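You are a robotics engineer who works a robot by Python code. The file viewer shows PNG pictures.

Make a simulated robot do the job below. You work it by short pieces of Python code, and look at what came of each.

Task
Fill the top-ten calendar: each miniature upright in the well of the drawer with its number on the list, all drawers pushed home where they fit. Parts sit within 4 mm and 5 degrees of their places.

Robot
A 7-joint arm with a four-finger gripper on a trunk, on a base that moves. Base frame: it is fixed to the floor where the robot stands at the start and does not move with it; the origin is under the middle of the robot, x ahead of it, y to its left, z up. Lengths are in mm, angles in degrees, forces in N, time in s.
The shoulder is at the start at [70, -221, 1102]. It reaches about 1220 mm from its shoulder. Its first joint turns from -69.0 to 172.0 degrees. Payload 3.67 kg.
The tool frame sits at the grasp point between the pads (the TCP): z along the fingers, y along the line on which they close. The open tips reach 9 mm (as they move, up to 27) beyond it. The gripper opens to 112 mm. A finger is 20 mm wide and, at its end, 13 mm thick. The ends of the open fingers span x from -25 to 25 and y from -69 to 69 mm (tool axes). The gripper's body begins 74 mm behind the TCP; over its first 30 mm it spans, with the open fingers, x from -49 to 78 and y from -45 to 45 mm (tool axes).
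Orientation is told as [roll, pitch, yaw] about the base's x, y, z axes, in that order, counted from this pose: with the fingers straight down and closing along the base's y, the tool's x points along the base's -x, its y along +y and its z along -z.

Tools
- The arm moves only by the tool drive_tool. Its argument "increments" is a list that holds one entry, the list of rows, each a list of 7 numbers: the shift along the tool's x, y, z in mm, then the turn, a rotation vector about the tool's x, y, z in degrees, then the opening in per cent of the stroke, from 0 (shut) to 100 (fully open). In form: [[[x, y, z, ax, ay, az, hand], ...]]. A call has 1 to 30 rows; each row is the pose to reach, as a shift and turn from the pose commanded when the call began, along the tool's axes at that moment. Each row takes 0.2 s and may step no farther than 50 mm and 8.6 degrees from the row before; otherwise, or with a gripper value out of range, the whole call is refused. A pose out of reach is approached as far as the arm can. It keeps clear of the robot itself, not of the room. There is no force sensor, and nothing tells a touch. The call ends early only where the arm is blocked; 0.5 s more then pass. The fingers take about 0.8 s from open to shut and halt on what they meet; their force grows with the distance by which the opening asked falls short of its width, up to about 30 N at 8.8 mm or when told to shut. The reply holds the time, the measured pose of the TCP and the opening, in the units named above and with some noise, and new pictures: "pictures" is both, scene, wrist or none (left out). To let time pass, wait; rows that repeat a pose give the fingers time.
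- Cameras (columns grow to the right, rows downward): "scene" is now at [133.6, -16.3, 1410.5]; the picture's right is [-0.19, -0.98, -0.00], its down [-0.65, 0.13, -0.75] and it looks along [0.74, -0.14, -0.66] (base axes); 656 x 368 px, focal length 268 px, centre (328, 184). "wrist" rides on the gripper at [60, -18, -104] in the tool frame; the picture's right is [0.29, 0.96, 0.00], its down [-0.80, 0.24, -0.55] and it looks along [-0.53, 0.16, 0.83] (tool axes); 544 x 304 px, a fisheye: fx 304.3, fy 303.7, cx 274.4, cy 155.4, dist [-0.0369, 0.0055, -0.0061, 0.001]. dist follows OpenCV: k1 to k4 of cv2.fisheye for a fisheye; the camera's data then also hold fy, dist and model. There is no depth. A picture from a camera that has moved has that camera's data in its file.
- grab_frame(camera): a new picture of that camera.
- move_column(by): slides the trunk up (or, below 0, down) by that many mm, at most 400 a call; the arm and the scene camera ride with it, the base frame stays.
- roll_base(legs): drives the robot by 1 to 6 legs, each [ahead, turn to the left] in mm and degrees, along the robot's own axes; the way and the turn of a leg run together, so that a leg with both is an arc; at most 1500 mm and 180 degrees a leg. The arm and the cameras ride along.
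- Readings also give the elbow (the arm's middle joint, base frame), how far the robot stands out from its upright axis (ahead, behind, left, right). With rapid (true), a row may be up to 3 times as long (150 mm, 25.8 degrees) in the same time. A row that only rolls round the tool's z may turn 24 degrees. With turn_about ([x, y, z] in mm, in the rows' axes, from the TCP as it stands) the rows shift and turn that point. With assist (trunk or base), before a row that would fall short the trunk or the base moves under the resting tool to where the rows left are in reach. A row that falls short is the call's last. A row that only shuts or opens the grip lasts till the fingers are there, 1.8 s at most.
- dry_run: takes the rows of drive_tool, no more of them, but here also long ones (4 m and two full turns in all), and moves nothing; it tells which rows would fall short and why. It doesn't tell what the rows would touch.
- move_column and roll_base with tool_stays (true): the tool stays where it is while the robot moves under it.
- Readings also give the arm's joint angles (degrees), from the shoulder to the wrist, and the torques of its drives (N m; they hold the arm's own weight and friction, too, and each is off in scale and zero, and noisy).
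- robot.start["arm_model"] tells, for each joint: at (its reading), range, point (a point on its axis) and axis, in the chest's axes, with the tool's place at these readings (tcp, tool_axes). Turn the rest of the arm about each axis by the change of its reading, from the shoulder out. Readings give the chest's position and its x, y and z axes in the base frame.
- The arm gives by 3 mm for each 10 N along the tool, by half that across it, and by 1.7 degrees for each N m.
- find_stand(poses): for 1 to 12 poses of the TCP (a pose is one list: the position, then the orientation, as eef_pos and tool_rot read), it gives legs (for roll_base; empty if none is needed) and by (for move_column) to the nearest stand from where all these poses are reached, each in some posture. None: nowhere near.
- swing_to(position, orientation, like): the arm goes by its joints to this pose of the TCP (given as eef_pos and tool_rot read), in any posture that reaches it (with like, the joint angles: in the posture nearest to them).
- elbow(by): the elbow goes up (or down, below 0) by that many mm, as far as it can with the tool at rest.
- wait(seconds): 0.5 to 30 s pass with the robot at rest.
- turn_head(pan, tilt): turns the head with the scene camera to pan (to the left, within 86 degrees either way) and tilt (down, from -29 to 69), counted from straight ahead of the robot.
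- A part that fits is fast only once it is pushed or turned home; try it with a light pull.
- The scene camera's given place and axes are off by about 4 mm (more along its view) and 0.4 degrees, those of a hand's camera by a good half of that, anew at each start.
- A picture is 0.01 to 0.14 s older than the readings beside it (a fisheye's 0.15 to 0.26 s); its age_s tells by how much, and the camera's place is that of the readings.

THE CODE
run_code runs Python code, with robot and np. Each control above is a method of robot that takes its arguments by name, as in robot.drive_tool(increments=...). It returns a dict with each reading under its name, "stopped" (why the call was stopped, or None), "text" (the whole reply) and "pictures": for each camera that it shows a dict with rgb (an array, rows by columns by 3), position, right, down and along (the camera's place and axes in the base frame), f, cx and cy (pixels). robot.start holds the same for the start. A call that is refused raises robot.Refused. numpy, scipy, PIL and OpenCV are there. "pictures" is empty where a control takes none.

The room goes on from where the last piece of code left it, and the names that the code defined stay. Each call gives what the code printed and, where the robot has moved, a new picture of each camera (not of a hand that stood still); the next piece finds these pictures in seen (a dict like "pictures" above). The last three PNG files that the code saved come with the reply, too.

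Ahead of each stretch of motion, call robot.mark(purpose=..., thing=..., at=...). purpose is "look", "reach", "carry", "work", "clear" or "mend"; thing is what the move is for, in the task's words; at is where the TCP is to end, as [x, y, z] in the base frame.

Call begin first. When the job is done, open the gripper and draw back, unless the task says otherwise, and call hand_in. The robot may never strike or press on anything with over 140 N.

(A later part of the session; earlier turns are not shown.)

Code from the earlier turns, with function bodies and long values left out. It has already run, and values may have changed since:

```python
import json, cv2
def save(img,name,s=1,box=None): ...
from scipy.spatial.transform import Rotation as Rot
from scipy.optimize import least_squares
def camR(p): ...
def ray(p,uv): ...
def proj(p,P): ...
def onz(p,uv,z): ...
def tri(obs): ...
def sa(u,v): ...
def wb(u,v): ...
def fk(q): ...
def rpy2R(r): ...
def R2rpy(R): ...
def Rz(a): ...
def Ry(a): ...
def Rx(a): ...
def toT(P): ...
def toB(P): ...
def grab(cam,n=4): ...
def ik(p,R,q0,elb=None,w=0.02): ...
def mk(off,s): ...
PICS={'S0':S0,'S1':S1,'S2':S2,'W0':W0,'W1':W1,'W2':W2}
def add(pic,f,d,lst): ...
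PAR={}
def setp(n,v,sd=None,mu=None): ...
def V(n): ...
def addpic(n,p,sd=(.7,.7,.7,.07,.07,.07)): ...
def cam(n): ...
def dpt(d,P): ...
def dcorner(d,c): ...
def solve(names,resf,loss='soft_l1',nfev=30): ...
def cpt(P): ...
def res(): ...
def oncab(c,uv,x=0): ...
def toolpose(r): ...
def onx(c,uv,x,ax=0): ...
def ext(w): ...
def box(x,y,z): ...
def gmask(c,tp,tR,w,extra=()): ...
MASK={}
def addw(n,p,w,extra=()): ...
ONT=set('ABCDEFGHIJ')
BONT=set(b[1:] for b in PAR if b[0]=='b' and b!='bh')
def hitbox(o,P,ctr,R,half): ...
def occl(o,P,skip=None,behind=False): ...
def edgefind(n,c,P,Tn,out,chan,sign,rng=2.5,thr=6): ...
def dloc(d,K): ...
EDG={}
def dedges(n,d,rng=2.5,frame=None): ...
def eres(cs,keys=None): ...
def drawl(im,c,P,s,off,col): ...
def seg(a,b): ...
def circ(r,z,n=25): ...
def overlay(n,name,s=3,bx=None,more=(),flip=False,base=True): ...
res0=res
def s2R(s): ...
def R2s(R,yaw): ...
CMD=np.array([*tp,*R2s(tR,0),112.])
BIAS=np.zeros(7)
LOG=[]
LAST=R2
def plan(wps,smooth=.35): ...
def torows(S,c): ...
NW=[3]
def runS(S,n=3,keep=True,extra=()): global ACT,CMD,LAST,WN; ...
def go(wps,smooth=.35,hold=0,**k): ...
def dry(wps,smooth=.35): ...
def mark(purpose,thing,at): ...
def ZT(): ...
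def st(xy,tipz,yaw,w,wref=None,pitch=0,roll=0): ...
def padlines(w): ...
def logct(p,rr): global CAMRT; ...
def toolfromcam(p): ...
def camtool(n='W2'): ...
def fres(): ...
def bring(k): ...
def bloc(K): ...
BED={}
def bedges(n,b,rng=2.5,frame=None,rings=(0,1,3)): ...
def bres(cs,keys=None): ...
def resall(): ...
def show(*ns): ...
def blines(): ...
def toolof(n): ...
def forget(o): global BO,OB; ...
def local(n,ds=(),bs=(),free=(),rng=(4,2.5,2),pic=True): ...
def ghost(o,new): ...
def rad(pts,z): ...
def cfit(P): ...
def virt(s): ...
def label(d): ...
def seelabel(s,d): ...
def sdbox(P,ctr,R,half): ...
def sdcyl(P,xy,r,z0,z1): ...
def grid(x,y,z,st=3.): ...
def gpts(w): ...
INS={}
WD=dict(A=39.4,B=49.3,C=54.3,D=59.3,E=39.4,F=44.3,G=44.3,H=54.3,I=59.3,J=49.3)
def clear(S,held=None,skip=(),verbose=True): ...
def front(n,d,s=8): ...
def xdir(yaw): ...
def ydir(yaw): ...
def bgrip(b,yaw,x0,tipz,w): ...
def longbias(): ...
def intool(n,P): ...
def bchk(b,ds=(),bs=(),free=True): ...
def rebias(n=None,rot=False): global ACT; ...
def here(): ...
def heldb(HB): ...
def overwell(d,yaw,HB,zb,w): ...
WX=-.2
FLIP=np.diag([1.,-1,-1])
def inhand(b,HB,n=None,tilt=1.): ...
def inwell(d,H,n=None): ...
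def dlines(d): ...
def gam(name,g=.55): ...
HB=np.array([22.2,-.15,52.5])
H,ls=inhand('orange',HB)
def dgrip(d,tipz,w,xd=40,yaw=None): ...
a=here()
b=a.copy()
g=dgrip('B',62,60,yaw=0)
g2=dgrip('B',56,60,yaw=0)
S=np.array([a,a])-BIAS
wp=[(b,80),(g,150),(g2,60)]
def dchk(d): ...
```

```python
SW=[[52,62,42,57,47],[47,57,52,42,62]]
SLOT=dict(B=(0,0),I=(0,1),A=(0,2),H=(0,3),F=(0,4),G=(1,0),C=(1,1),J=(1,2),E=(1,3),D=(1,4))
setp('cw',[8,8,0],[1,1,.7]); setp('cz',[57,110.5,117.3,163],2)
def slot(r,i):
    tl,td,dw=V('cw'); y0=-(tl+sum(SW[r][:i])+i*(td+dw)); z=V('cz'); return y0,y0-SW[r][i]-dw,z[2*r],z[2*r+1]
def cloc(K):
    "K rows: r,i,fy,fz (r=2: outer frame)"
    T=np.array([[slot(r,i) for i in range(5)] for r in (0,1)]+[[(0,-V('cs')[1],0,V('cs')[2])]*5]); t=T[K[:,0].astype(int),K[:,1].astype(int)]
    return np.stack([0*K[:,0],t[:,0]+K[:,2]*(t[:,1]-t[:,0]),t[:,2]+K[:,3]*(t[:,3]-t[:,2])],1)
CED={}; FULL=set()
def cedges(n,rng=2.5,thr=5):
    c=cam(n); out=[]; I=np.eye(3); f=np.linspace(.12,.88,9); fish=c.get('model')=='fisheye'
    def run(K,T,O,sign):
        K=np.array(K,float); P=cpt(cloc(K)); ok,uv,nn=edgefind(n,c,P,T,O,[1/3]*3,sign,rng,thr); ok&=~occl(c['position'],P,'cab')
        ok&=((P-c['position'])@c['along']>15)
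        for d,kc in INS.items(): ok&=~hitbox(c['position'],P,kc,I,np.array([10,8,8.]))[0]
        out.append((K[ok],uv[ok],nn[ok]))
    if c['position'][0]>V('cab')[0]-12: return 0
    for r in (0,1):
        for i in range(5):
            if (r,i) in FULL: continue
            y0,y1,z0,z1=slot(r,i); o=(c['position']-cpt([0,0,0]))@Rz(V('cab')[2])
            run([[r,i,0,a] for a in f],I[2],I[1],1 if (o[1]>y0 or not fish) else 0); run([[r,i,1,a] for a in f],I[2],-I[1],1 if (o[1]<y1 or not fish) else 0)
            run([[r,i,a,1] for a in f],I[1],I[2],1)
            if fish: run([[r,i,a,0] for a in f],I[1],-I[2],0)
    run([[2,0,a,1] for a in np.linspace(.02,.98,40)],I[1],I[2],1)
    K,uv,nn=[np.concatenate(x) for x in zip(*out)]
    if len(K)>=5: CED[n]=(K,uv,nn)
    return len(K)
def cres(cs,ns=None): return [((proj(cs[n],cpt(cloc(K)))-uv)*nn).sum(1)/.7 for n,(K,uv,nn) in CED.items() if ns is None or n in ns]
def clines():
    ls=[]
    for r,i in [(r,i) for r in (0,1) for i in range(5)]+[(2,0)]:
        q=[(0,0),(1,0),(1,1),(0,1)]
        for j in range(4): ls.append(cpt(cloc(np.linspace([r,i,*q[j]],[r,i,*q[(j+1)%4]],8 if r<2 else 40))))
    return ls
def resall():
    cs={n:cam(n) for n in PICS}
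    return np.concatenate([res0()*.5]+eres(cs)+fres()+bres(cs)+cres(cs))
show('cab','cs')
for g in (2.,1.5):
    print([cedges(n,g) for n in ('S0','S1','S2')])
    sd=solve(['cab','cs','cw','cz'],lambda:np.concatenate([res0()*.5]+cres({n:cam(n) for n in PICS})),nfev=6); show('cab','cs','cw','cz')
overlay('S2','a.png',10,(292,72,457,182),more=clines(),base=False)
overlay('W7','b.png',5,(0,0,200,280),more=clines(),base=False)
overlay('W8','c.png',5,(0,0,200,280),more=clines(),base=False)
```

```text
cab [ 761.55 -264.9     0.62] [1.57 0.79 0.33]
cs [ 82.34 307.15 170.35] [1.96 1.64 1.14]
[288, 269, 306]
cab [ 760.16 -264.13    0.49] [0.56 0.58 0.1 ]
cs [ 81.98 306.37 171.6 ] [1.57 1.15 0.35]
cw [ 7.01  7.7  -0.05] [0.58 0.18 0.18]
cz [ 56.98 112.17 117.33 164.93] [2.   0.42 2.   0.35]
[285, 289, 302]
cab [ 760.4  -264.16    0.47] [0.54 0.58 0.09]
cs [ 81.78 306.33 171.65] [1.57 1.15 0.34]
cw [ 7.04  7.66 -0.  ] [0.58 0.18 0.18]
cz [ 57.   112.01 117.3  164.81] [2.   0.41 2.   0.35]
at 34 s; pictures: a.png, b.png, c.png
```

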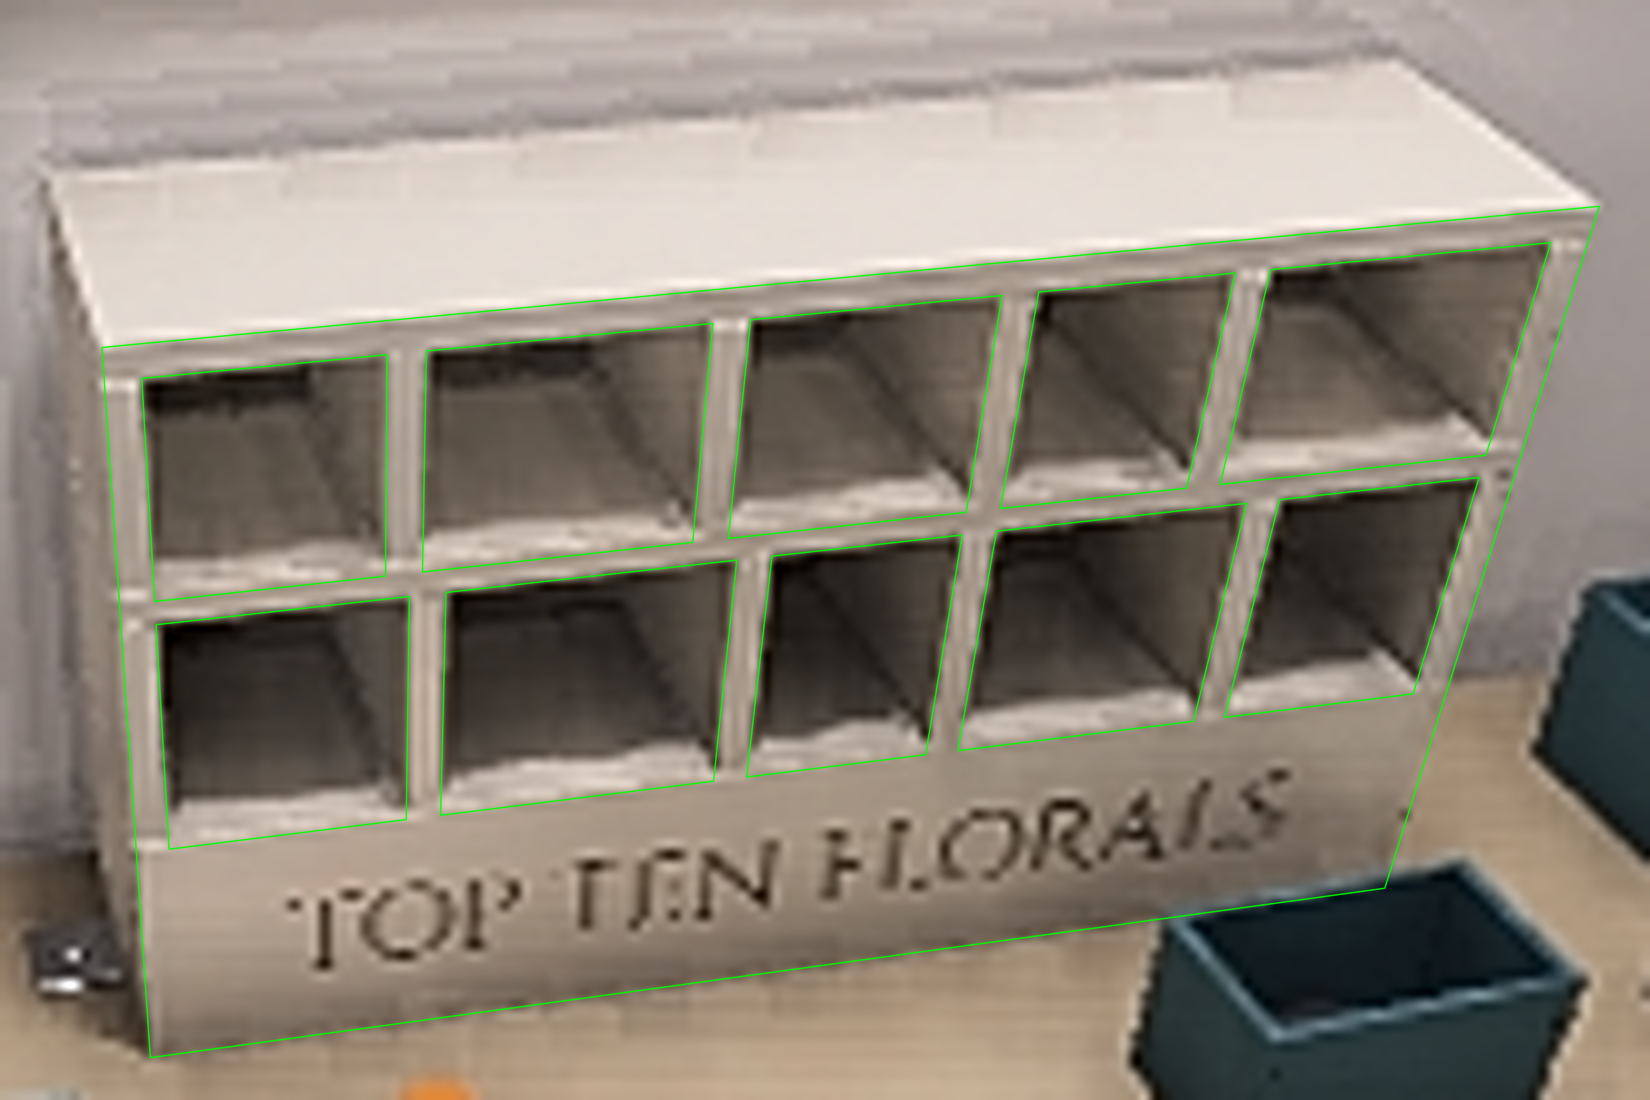

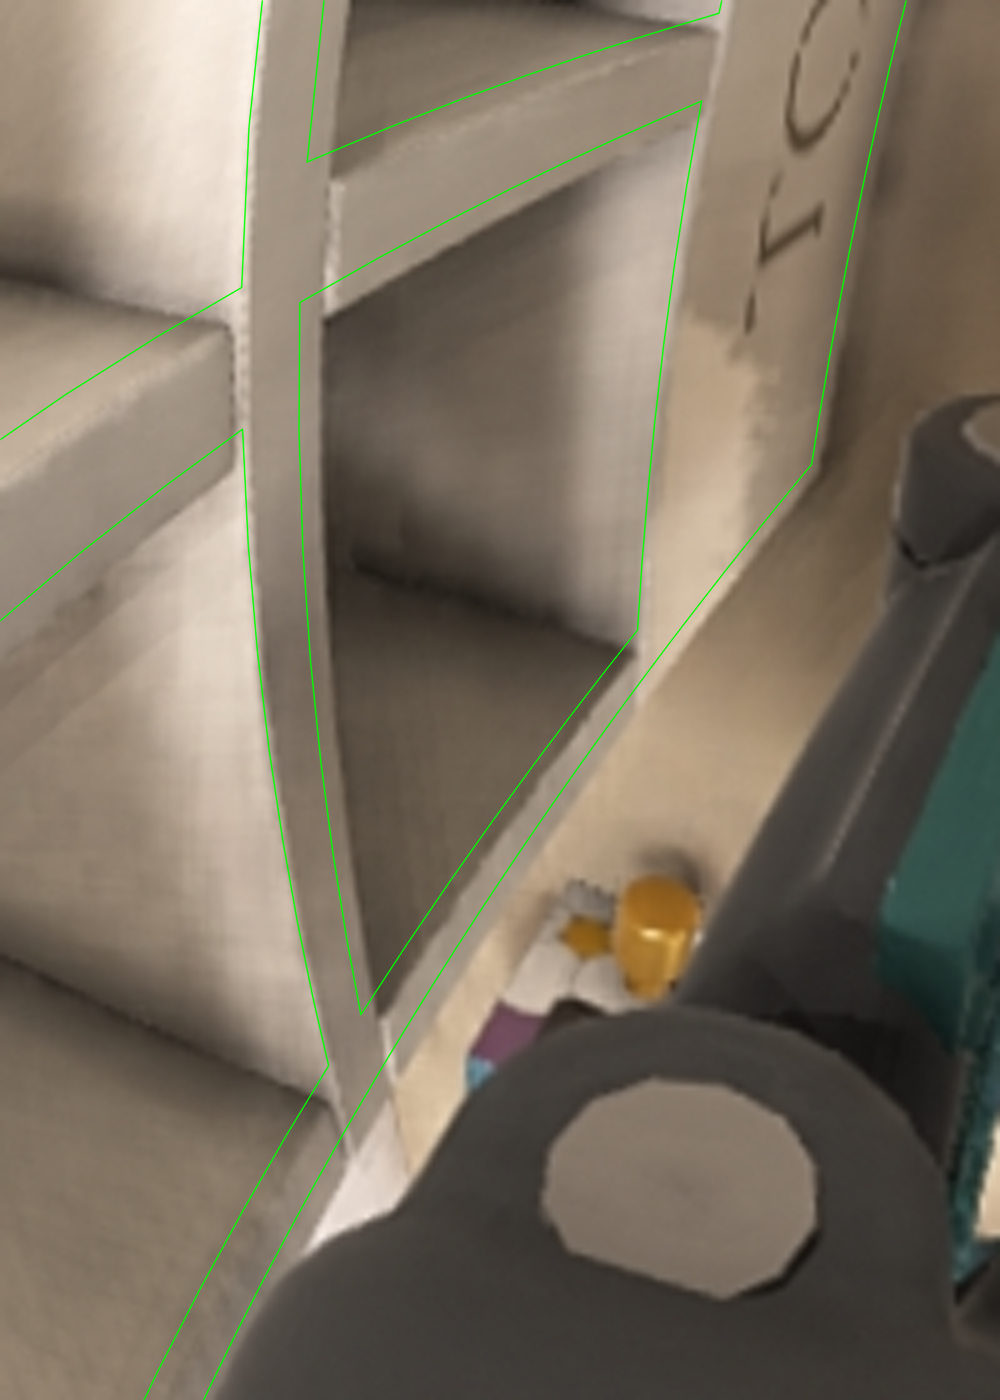

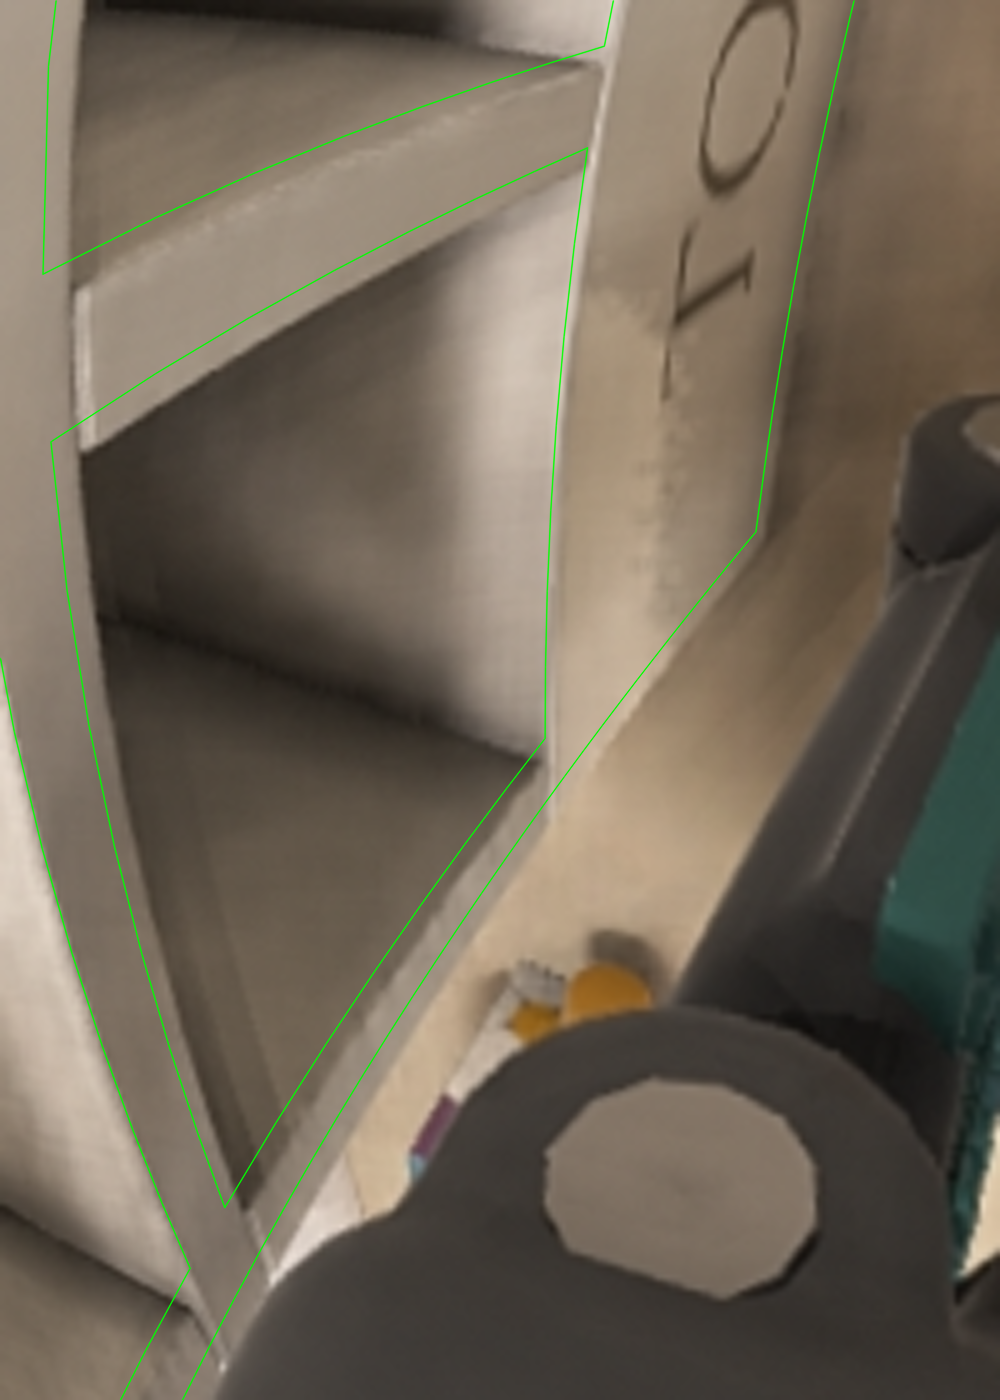

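```python
q5=mk((0,0),5)
CP=[('W7',(0,0,1,1),(325,320)),('W7',(0,0,0,1),(378,1020)),('W7',(0,0,0,0),(640,655)),('W7',(0,0,1,0),(703,130)),('W7',(0,1,0,1),(333,180)),('W7',(0,1,0,0),(717,40)),('W7',(1,0,1,0),(243,465)),('W7',(1,0,0,0),(337,1105)),('W7',(1,1,0,0),(240,330)),
('W8',(0,0,1,1),(80,455)),('W8',(0,0,0,1),(245,1210)),('W8',(0,0,0,0),(549,765)),('W8',(0,0,1,0),(591,172)),('W8',(0,1,0,1),(75,290)),('W8',(0,1,0,0),(603,63))]
def cpres(): return [(proj(cam(n),cpt(cloc(np.array([K],float)))[0])-q5(*uv))/1.5 for n,K,uv in CP]
CED.clear()
sd=solve(['cab','cs','cw','cz'],lambda:np.concatenate([res0()*.5]+cpres()),nfev=8); show('cab','cs','cw','cz')
import time; t0=time.time()
for g in (3,2):
    print([cedges(n,g if n[0]=='W' else 1.5) for n in ('S0','S1','S2','W7','W8','W9','W2','W1')])
    sd=solve(list(PAR),resall,nfev=3); show('cab','cs','cw','cz','mS','mW','zt','pW7','pW8')
print(time.time()-t0)
overlay('S2','a.png',10,(292,72,457,182),more=clines(),base=False)
overlay('W7','b.png',5,(0,0,200,280),more=clines(),base=False)
```

```text
cab [ 759.13 -263.76    0.61] [0.46 0.61 0.26]
cs [ 82.27 306.62 171.76] [1.92 1.39 0.84]
cw [ 6.39  7.65 -0.11] [0.73 0.3  0.45]
cz [ 58.8  110.92 118.88 163.  ] [0.92 0.48 0.56 2.  ]
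[291, 290, 300, 54, 39, 30, 14, 190]
cab [ 759.31 -264.06    0.31] [0.26 0.62 0.08]
cs [ 81.94 305.07 171.87] [1.56 1.16 0.29]
cw [ 7.08  7.83 -0.42] [0.58 0.07 0.1 ]
cz [ 59.32 112.39 119.18 165.34] [0.32 0.21 0.21 0.28]
mS [-4.52 -1.83  1.34 -0.32 -0.3  -0.26] [0.8  1.02 0.83 0.08 0.07 0.06]
mW [ 0.08 -1.2   0.44 -0.19 -0.11 -0.12] [0.2  0.36 0.55 0.04 0.04 0.04]
zt [819.21] [0.65]
pW7 [ 0.16  0.17 -0.08 -0.05  0.02 -0.01] [0.23 0.21 0.19 0.04 0.04 0.04]
pW8 [-0.84  0.65 -0.11 -0.   -0.03 -0.  ] [0.22 0.21 0.18 0.04 0.04 0.04]
[285, 289, 306, 50, 39, 39, 17, 190]
cab [ 759.31 -264.1     0.32] [0.26 0.62 0.08]
cs [ 81.87 305.14 171.99] [1.56 1.16 0.29]
cw [ 7.07  7.88 -0.44] [0.58 0.07 0.1 ]
cz [ 59.34 112.44 119.18 165.43] [0.32 0.21 0.21 0.28]
mS [-4.53 -1.84  1.22 -0.32 -0.3  -0.27] [0.8  1.02 0.83 0.08 0.07 0.06]
mW [ 0.08 -1.18  0.43 -0.18 -0.11 -0.12] [0.2  0.36 0.55 0.04 0.04 0.04]
zt [819.21] [0.65]
pW7 [ 0.15  0.25 -0.05 -0.01  0.02 -0.02] [0.23 0.21 0.19 0.04 0.04 0.04]
pW8 [-0.85  0.61 -0.12 -0.   -0.04  0.  ] [0.22 0.21 0.18 0.04 0.04 0.04]
49.37478852272034
at 34 s; pictures: a.png, b.png
```

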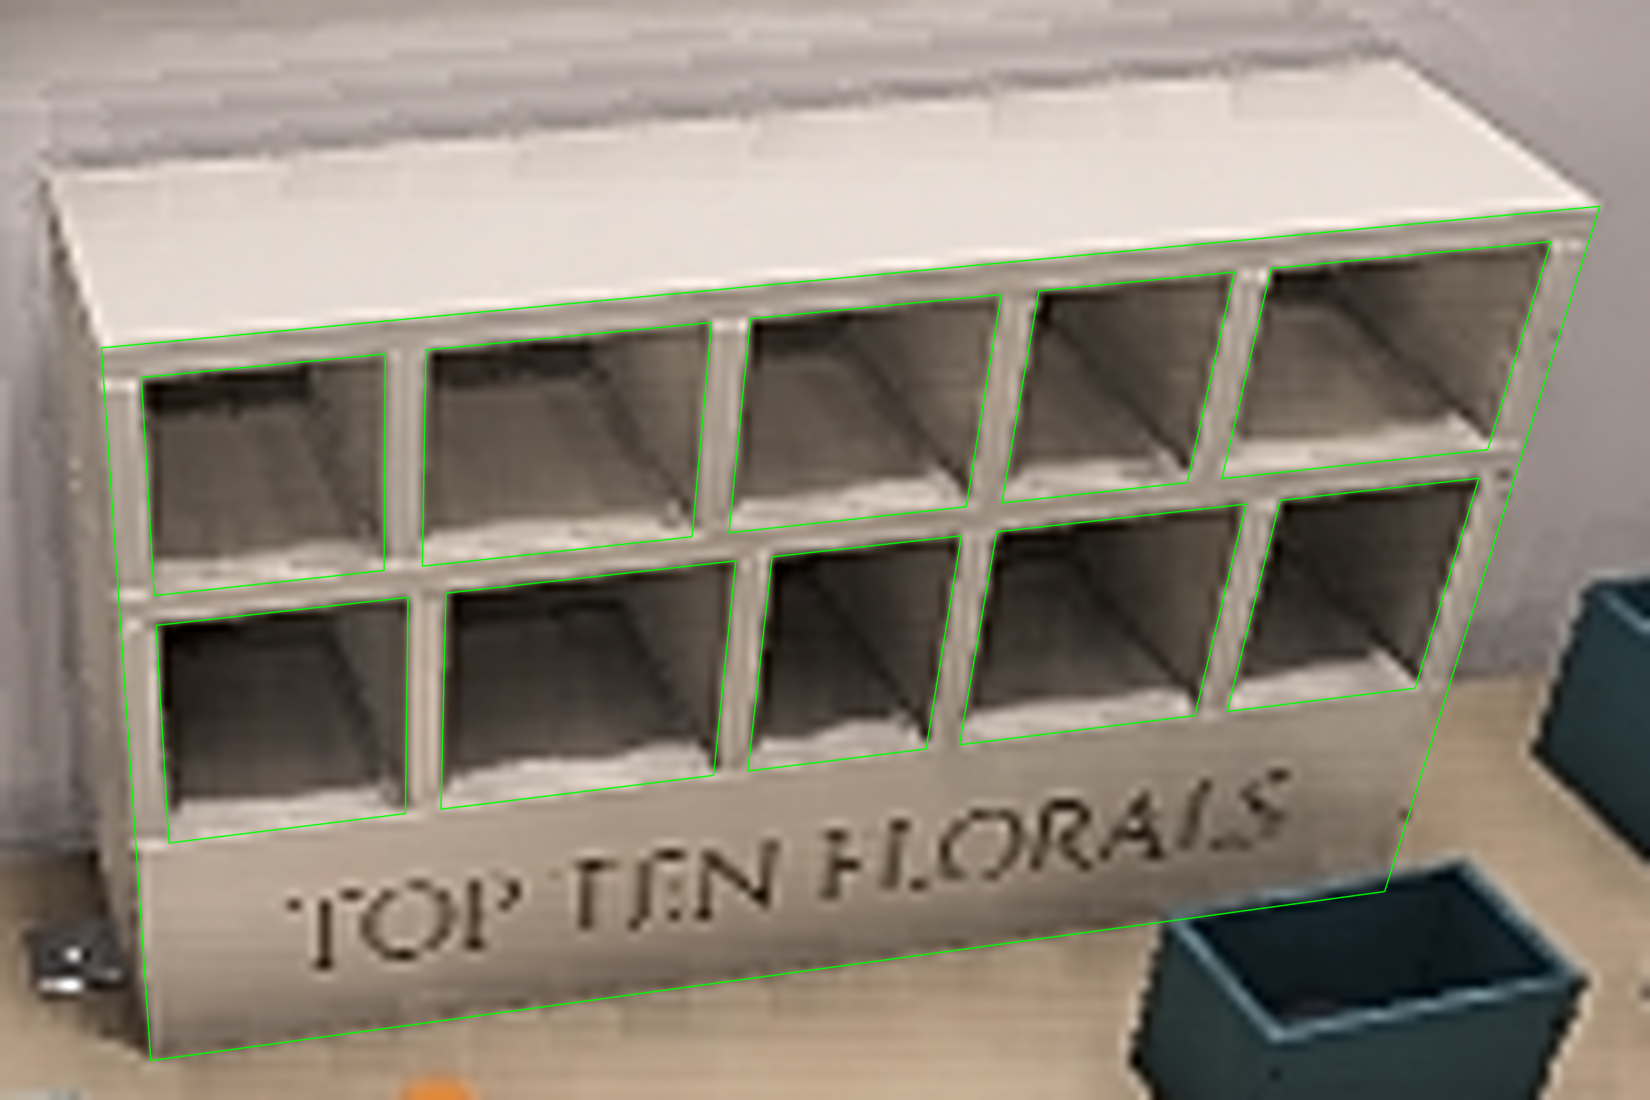

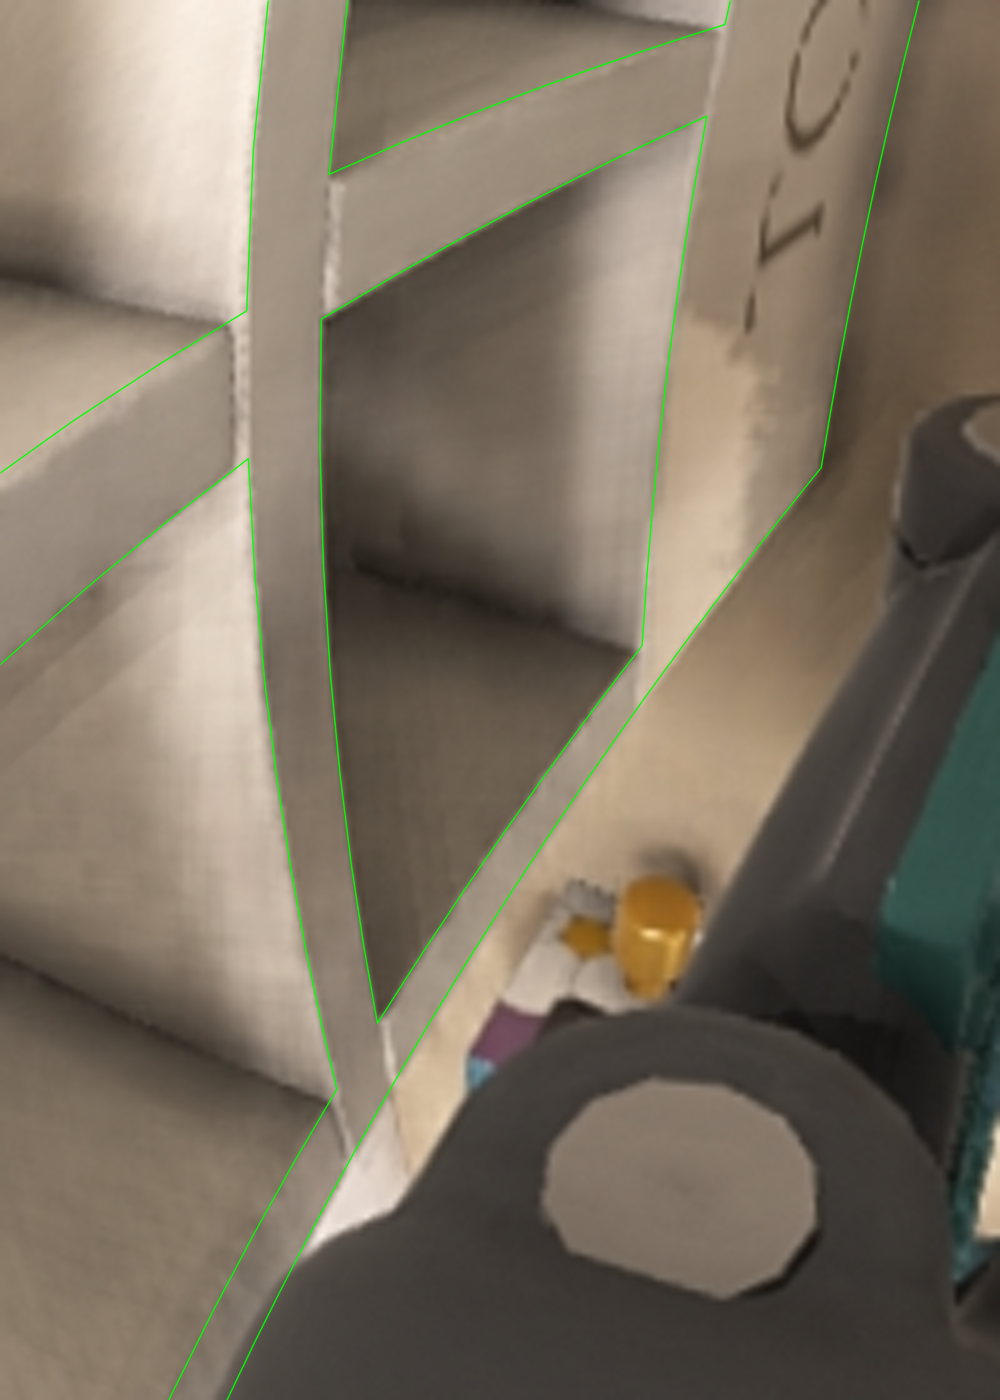

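```python
rebias(); dchk('B')
g=dgrip('B',28,60); g2=g.copy(); g2[6]=WD['B']-8.5
S=np.vstack([plan([(g,55)],.25),g2-BIAS,g2-BIAS])
runS(S)
ghost('B','B0'); PAR['dB'][0]=V('dB0').copy()
local(WN,ds='ABCDE',bs=['yellow'],free=['dB'],rng=(4,2.5,2)); dchk('B')
overlay(WN,'a.png',3)
```

```text
bias [ 0.85  2.24 -1.57  0.06 -0.04  0.3 ]
TCP in drawer [39.74 -0.08 55.25] yaw [ 0.11 -0.04  0.3 ]
W15 t 36.4 rows 6 act [731.17   6.25 875.48   1.67   0.04   0.23  50.  ] act-cmd [0.47 3.06 0.47 0.22 0.04 0.23 9.2 ] 
  q [153.3, -9.2, 46.2, 101.1, -15.8, -54.6, 51.8] elbow [ 478. -320. 1347.] trunk 902.0
[[0, 16, 28, 38, 87, 36]] rms 0.93 {'pW15': array([ 0.06, -0.18,  0.16, -0.01, -0.04, -0.03]), 'dB': array([771.54,   7.12, 181.4 ])}
TCP in drawer [40.42 -0.08 29.81] yaw [0.26 0.02 0.18]
at 36 s; pictures: scene, wrist, a.png
```

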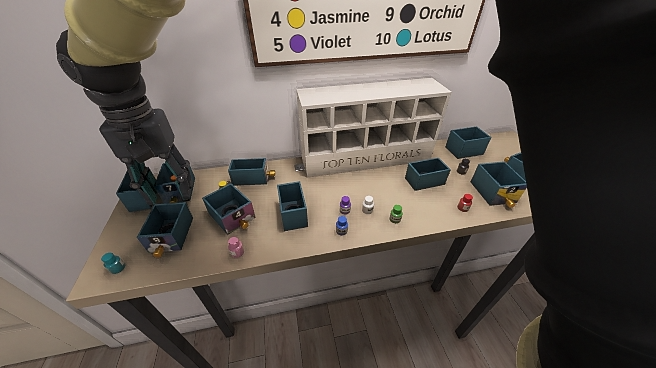

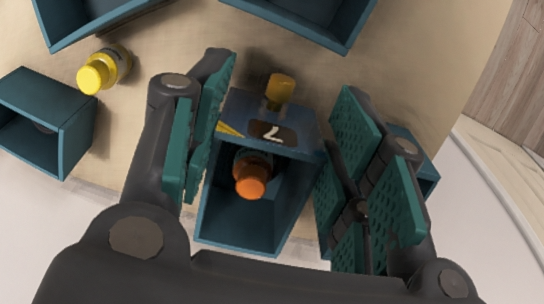

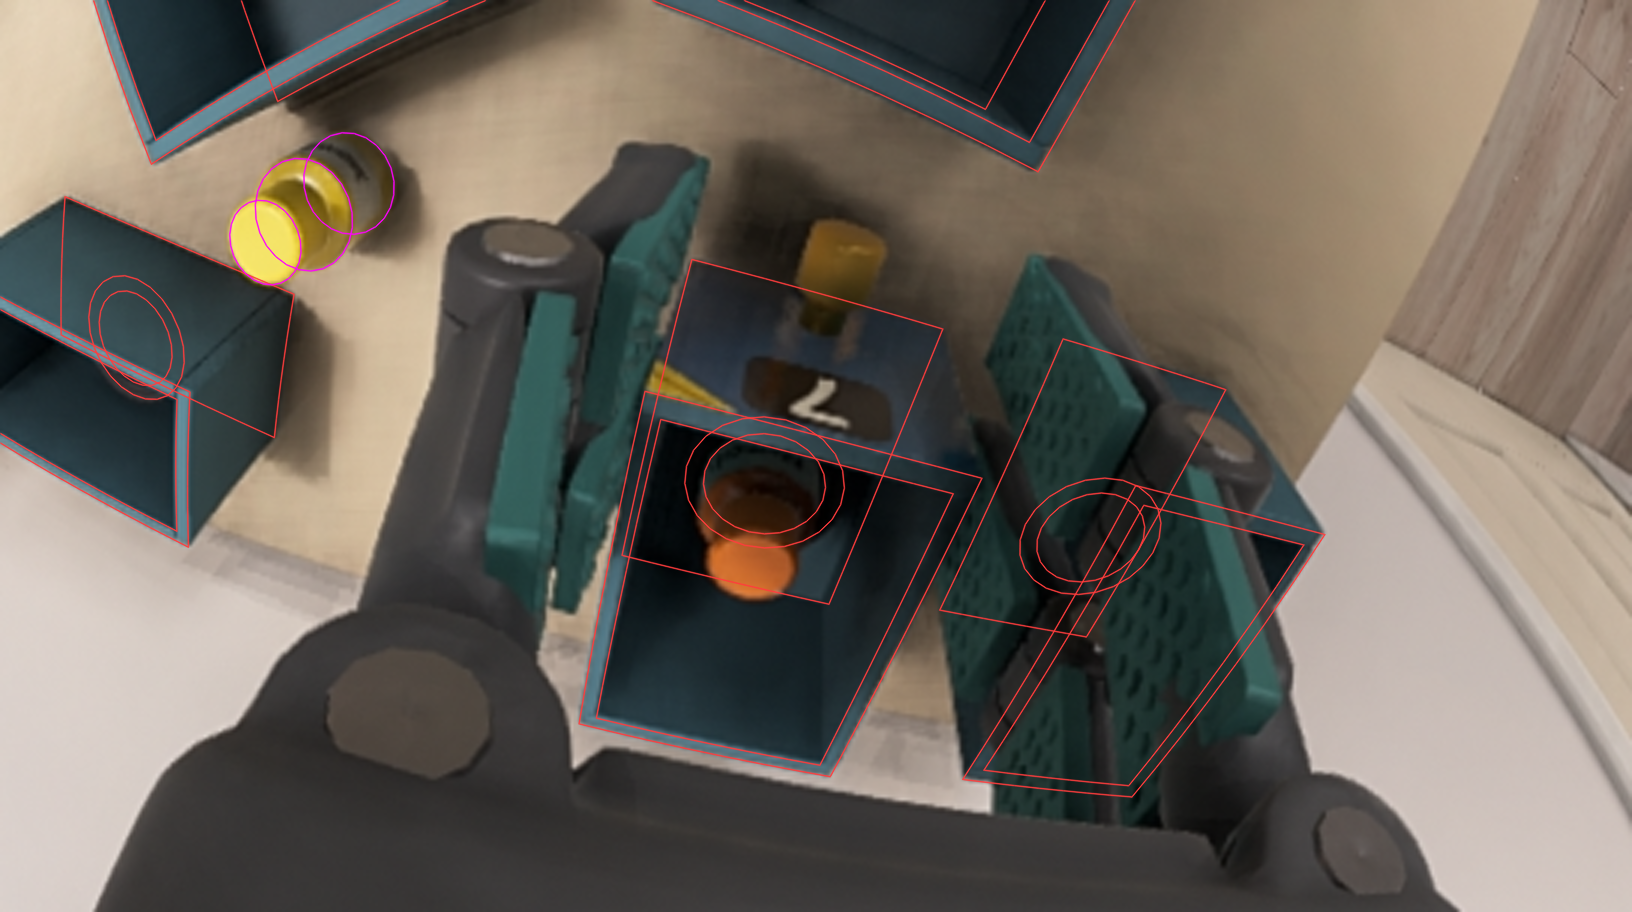

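```python
def takeD(d):
    global HD
    tp,tR=toolof(WN); HD=((dpt(d,[0,0,0])-tp)@tR,tR.T@Rz(V('d'+d)[2])); print('HD',HD[0],Rot.from_matrix(HD[1]@FLIP.T).as_euler('xyz',degrees=True))
    ghost(d,d+'1'+str(NW[0])); ONT.discard(d)
def heldd(d): w,h=V('s'+d); return np.vstack([grid((-37,37),(-w/2,w/2),(0,h),4),grid((37,54.5),(-7,7),(8,22),6)])@HD[1].T+HD[0]
def slotframe(d):
    y0,y1,z0,z1=slot(*SLOT[d]); h=V('s'+d)[1]; return cpt([0,(y0+y1)/2,(z0+z1-h)/2])
def atslot(d,depth,w,dz=0,dy=0,yaw0=0):
    "tool state with the drawer's back this deep in its slot"
    Rc=Rz(V('cab')[2]); Rd=Rc@Rz(180); R=Rd@HD[1].T; o=slotframe(d)+Rc@[depth-37,dy,dz]
    return np.array([*(o-R@HD[0]),*R2s(R,yaw0),w])
def dinhand(d,n=None,sdv=(.7,.3,.25,.4,.4,.5)):
    n=n or WN; tp,tR=toolof(n); c=cam(n); x=np.zeros(6); m=MASK[n]; MASK[n]=gmask(c,tp,tR,PICS[n]['w']+1)
    piv=np.array([-15,0,ext(WD[d])-8])
    def hd(x):
        Q=Rot.from_rotvec(np.radians(x[3:])).as_matrix(); return Q@(HD[0]-piv)+piv+x[:3],Q@HD[1]
    def fr(x): o,R=hd(x); return tp+tR@o,tR@R
    keepO,keepB=set(ONT),set(BONT); ONT.clear(); BONT.clear()
    try:
        for g in (3.5,2.5,2):
            k=dedges(n,d,g,fr(x)); K,uv,nn=EDG.pop((n,d))
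            def f(x):
                o,R=fr(x); e=((proj(c,dloc(d,K)@R.T+o)-uv)*nn).sum(1)/.5; return np.concatenate([np.sign(e)*np.sqrt(2*(np.sqrt(1+e**2)-1)),x/sdv])
            s=least_squares(f,x); x=s.x
    finally: ONT.update(keepO); BONT.update(keepB); MASK[n]=m
    o,R=fr(x); print('drawer in hand',k,x,'rms',s.fun.std().round(2)); return hd(x),[l@R.T+o for l in dlines(d)]
def inslot(d,hd=None,n=None):
    hd=hd or HD; tp,tR=toolof(n or WN); Rc=Rz(V('cab')[2]); o,R=tp+tR@hd[0],tR@hd[1]
    p=(o+R@[-37,0,0]-slotframe(d))@Rc; print('back of drawer rel. slot (depth,y,z)',p,'rot',Rot.from_matrix(Rc.T@R@Rz(180)).as_euler('xyz',degrees=True)); return p
def cablocal(n=None,ds=(),bs=(),rng=(4,2.5,2),free=()):
    n=n or WN
    for g in rng:
        cnt=[cedges(n,g)]+[dedges(n,d,g) for d in ds]+[bedges(n,b,g) for b in bs]; keys={k for k in list(EDG)+list(BED) if k[0]==n}
        def f():
            cs={n:cam(n)}; return np.concatenate(eres(cs,keys)+bres(cs,keys)+cres(cs,[n]))
        s=solve(['p'+n]+list(free),f,nfev=8)
    print(cnt,'rms',np.std(f()).round(2),V('p'+n),'sd',s['p'+n])
takeD('B'); rebias(); wg=WD['B']-8.5
a=here(); a[2]+=62; a[6]=wg
BIAS0=BIAS.copy(); BIAS[:3]=[1.0,2.6,-.6]; a[:3]+=BIAS[:3]-BIAS0[:3]
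wp=[(a,140),(atslot('B',-22,wg,6),200),(atslot('B',-5,wg),40)]
S=plan(wp); S_=S.copy(); S_[:,6]=50; clear(S_,heldd('B')); print(wp[-1][0]); dry(wp)
mark('carry','drawer 7 to its slot',atslot('B',49,wg))
go(wp,extra=[heldd('B')[::25],heldd('B')[::-25]])
hd,ls=dinhand('B')
overlay(WN,'a.png',3,more=ls+clines())
```

```text
HD [-40.43  -0.44  56.04] [ 0.18 -0.02  0.26]
bias [0.43 3.02 0.24 0.22 0.02 0.18]
clearance {'C': (16.9, 0), 'A': (10.2, 0), 'table': (6.8, 0), 'D': (20.7, 4), 'E': (20.8, 4), 'F': (14.5, 7), 'cab': (5.0, 14)}
[ 677.07 -297.33  935.84    0.58    0.02    0.18   40.8 ]
15 rows
every row is in reach
W16 t 39.7 rows 15 act [ 677.81 -296.87  936.35    0.79    0.13    0.15   50.  ] act-cmd [ 1.73  3.05 -0.08  0.31  0.12 -0.04  9.2 ] 
  q [155.5, 32.1, 48.1, 123.9, -42.5, -68.8, 59.5] elbow [ 427. -682. 1308.] trunk 902.1
drawer in hand 20 [-0.01  0.05  0.   -0.01 -0.03 -0.02] rms 0.41
at 40 s; pictures: scene, wrist, a.png
```

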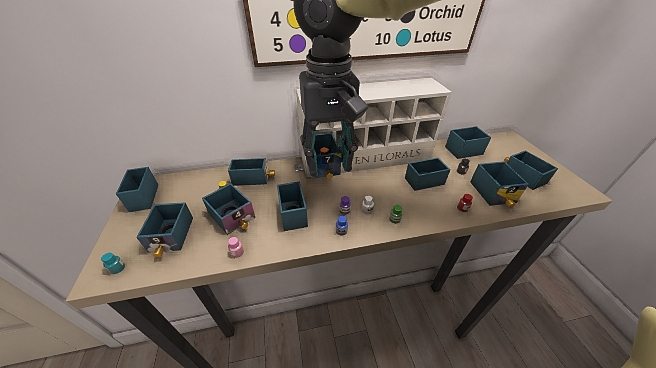

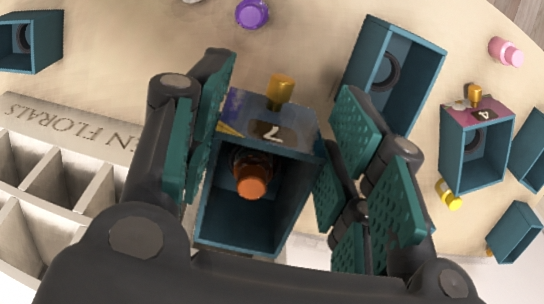

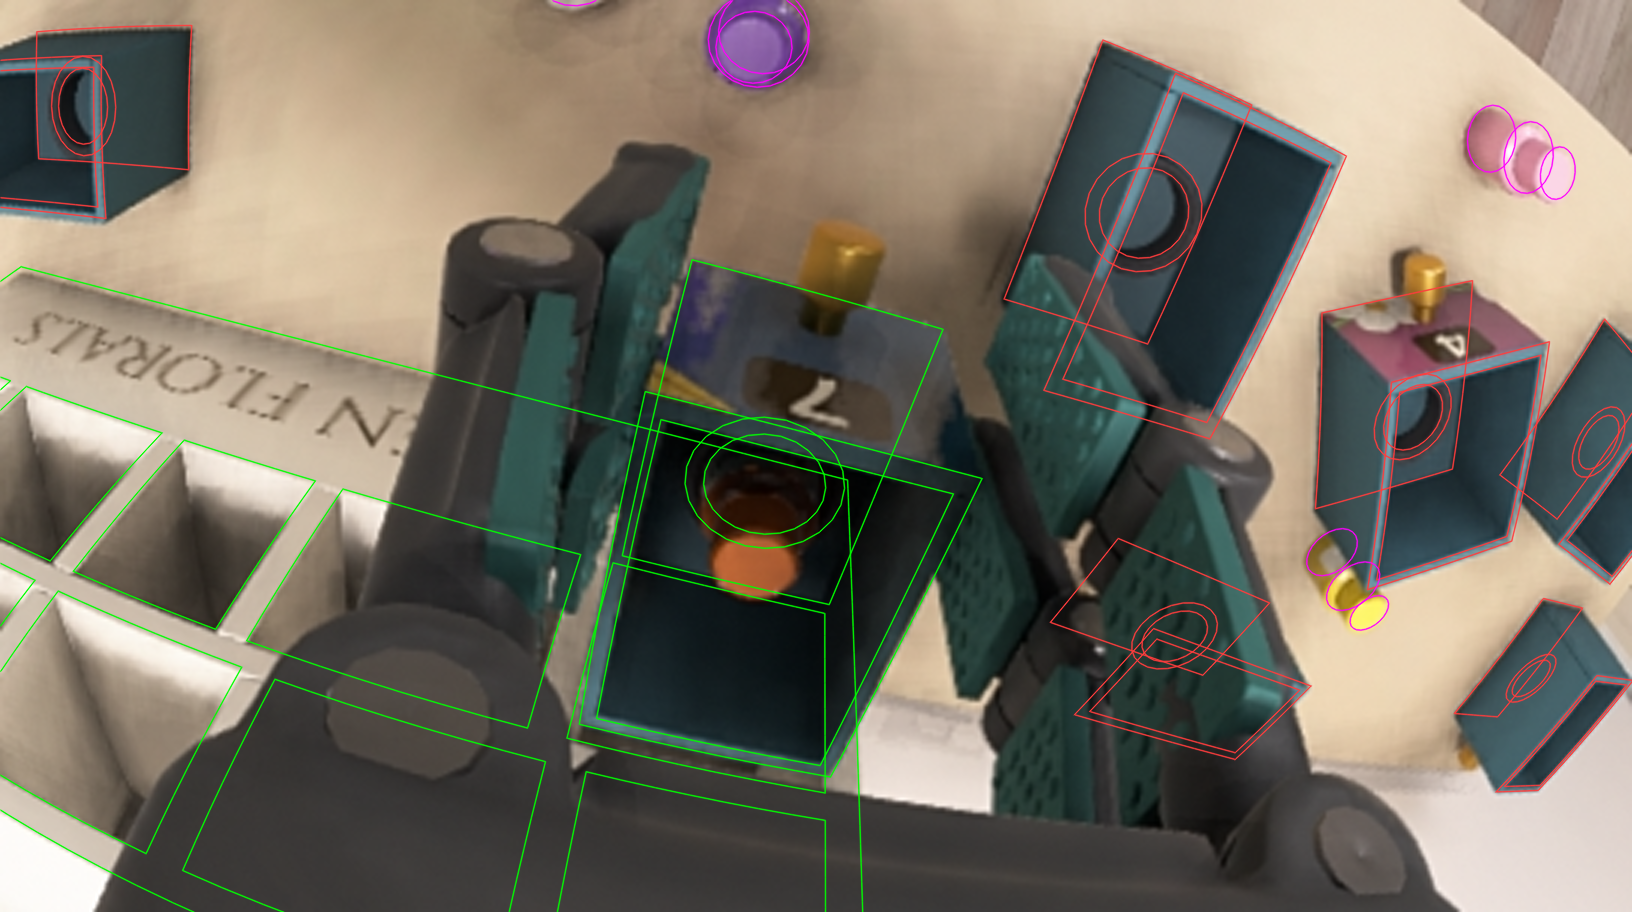

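```python
BPOLY=(np.array([(95,912),(165,770),(235,730),(290,650),(350,612),(420,602),(500,625),(560,690),(572,770),(605,747),(900,795),(1205,830),(1225,860),(1260,800),(1320,772),(1380,790),(1420,840),(1460,912)])/3).round().astype(np.int32)
def gmask(c,tp,tR,w,extra=()):
    m=np.zeros(c['rgb'].shape[:2],np.uint8); e=ext(w); parts=[]
    for s in (1,-1):
        for xs in ((5,25),(-25,-5)):
            parts.append(box(xs,(s*w/2,s*(w/2+14.5)),(e,e-44)))
            parts.append(box(xs,(s*(w/2+3),s*(w/2+22.5)),(e-57,e-41)))
            parts.append(np.vstack([box(xs,(s*(w/2+1),s*(w/2+21)),(e-57,e-49)),box(xs,(s*17,s*38),(-75,-68))]))
    for P in parts+list(extra):
        if len(P)<=16: PP=np.vstack([P]+[P*t+P[i]*(1-t) for t in (.33,.66) for i in range(len(P))])
        else: PP=P
        uv=proj(c,PP@tR.T+tp); cv2.fillConvexPoly(m,cv2.convexHull(np.clip(uv,-2000,2000).round().astype(np.int32)),1)
    cv2.fillPoly(m,[BPOLY],1)
    return cv2.dilate(m,np.ones((5,5),np.uint8))>0
def heldparts(d):
    w,h=V('s'+d); return [grid((-37,37),(-w/2,w/2),(0,h),8)@HD[1].T+HD[0],grid((37,54.5),(-7,7),(8,22),6)@HD[1].T+HD[0]]
tp,tR=toolof(WN); MASK[WN]=gmask(cam(WN),tp,tR,50,heldparts('B'))
cablocal(ds='ACDFG',bs=['violet','pink','yellow']); inslot('B')
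sd=solve(list(PAR),resall,nfev=3); show('cab','cs','cw','cz','mS','mW','zt','p'+WN,'dG','dF')
hd,ls=dinhand('B'); inslot('B'); inslot('B',hd)
overlay(WN,'a.png',10,(165,170,325,285),more=ls+clines(),base=False); gam('a.png',.7)
save(PICS[WN]['rgb'],'b.png',10,(165,170,325,285)); gam('b.png',.7)
overlay(WN,'c.png',9,(0,70,160,304),more=clines(),base=False)
```

```text
[76, 119, 49, 87, 65, 81, 27, 48, 14] rms 0.83 [ 0.52 -0.36 -0.42  0.08  0.01  0.08] sd [0.11 0.12 0.06 0.03 0.02 0.01]
back of drawer rel. slot (depth,y,z) [-5.28  0.96  0.3 ] rot [-0.01  0.21  0.15]
cab [ 759.53 -264.09    0.43] [0.22 0.61 0.07]
cs [ 81.82 305.15 171.92] [1.55 1.15 0.24]
cw [ 7.04  7.89 -0.44] [0.58 0.07 0.1 ]
cz [ 58.98 112.39 119.19 165.28] [0.25 0.18 0.18 0.22]
mS [-3.91 -2.    1.64 -0.32 -0.36 -0.31] [0.74 0.99 0.78 0.08 0.06 0.05]
mW [ 0.03 -1.09  0.29 -0.13 -0.09 -0.14] [0.17 0.36 0.54 0.03 0.03 0.04]
zt [819.23] [0.64]
pW16 [ 0.41 -0.2  -0.14  0.04  0.01  0.06] [0.25 0.23 0.2  0.04 0.03 0.02]
dG [ 693.95 -519.18  -85.79] [0.37 0.4  0.2 ]
dF [ 654.22 -221.96    1.94] [0.2  0.2  0.13]
drawer in hand 40 [-0.04  0.27  0.12 -0.04  0.42 -0.02] rms 0.6
back of drawer rel. slot (depth,y,z) [-5.23  0.91  0.43] rot [-0.01  0.16  0.05]
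back of drawer rel. slot (depth,y,z) [-5.47  1.23 -0.14] rot [0.03 0.58 0.07]
at 40 s; pictures: a.png, b.png
```

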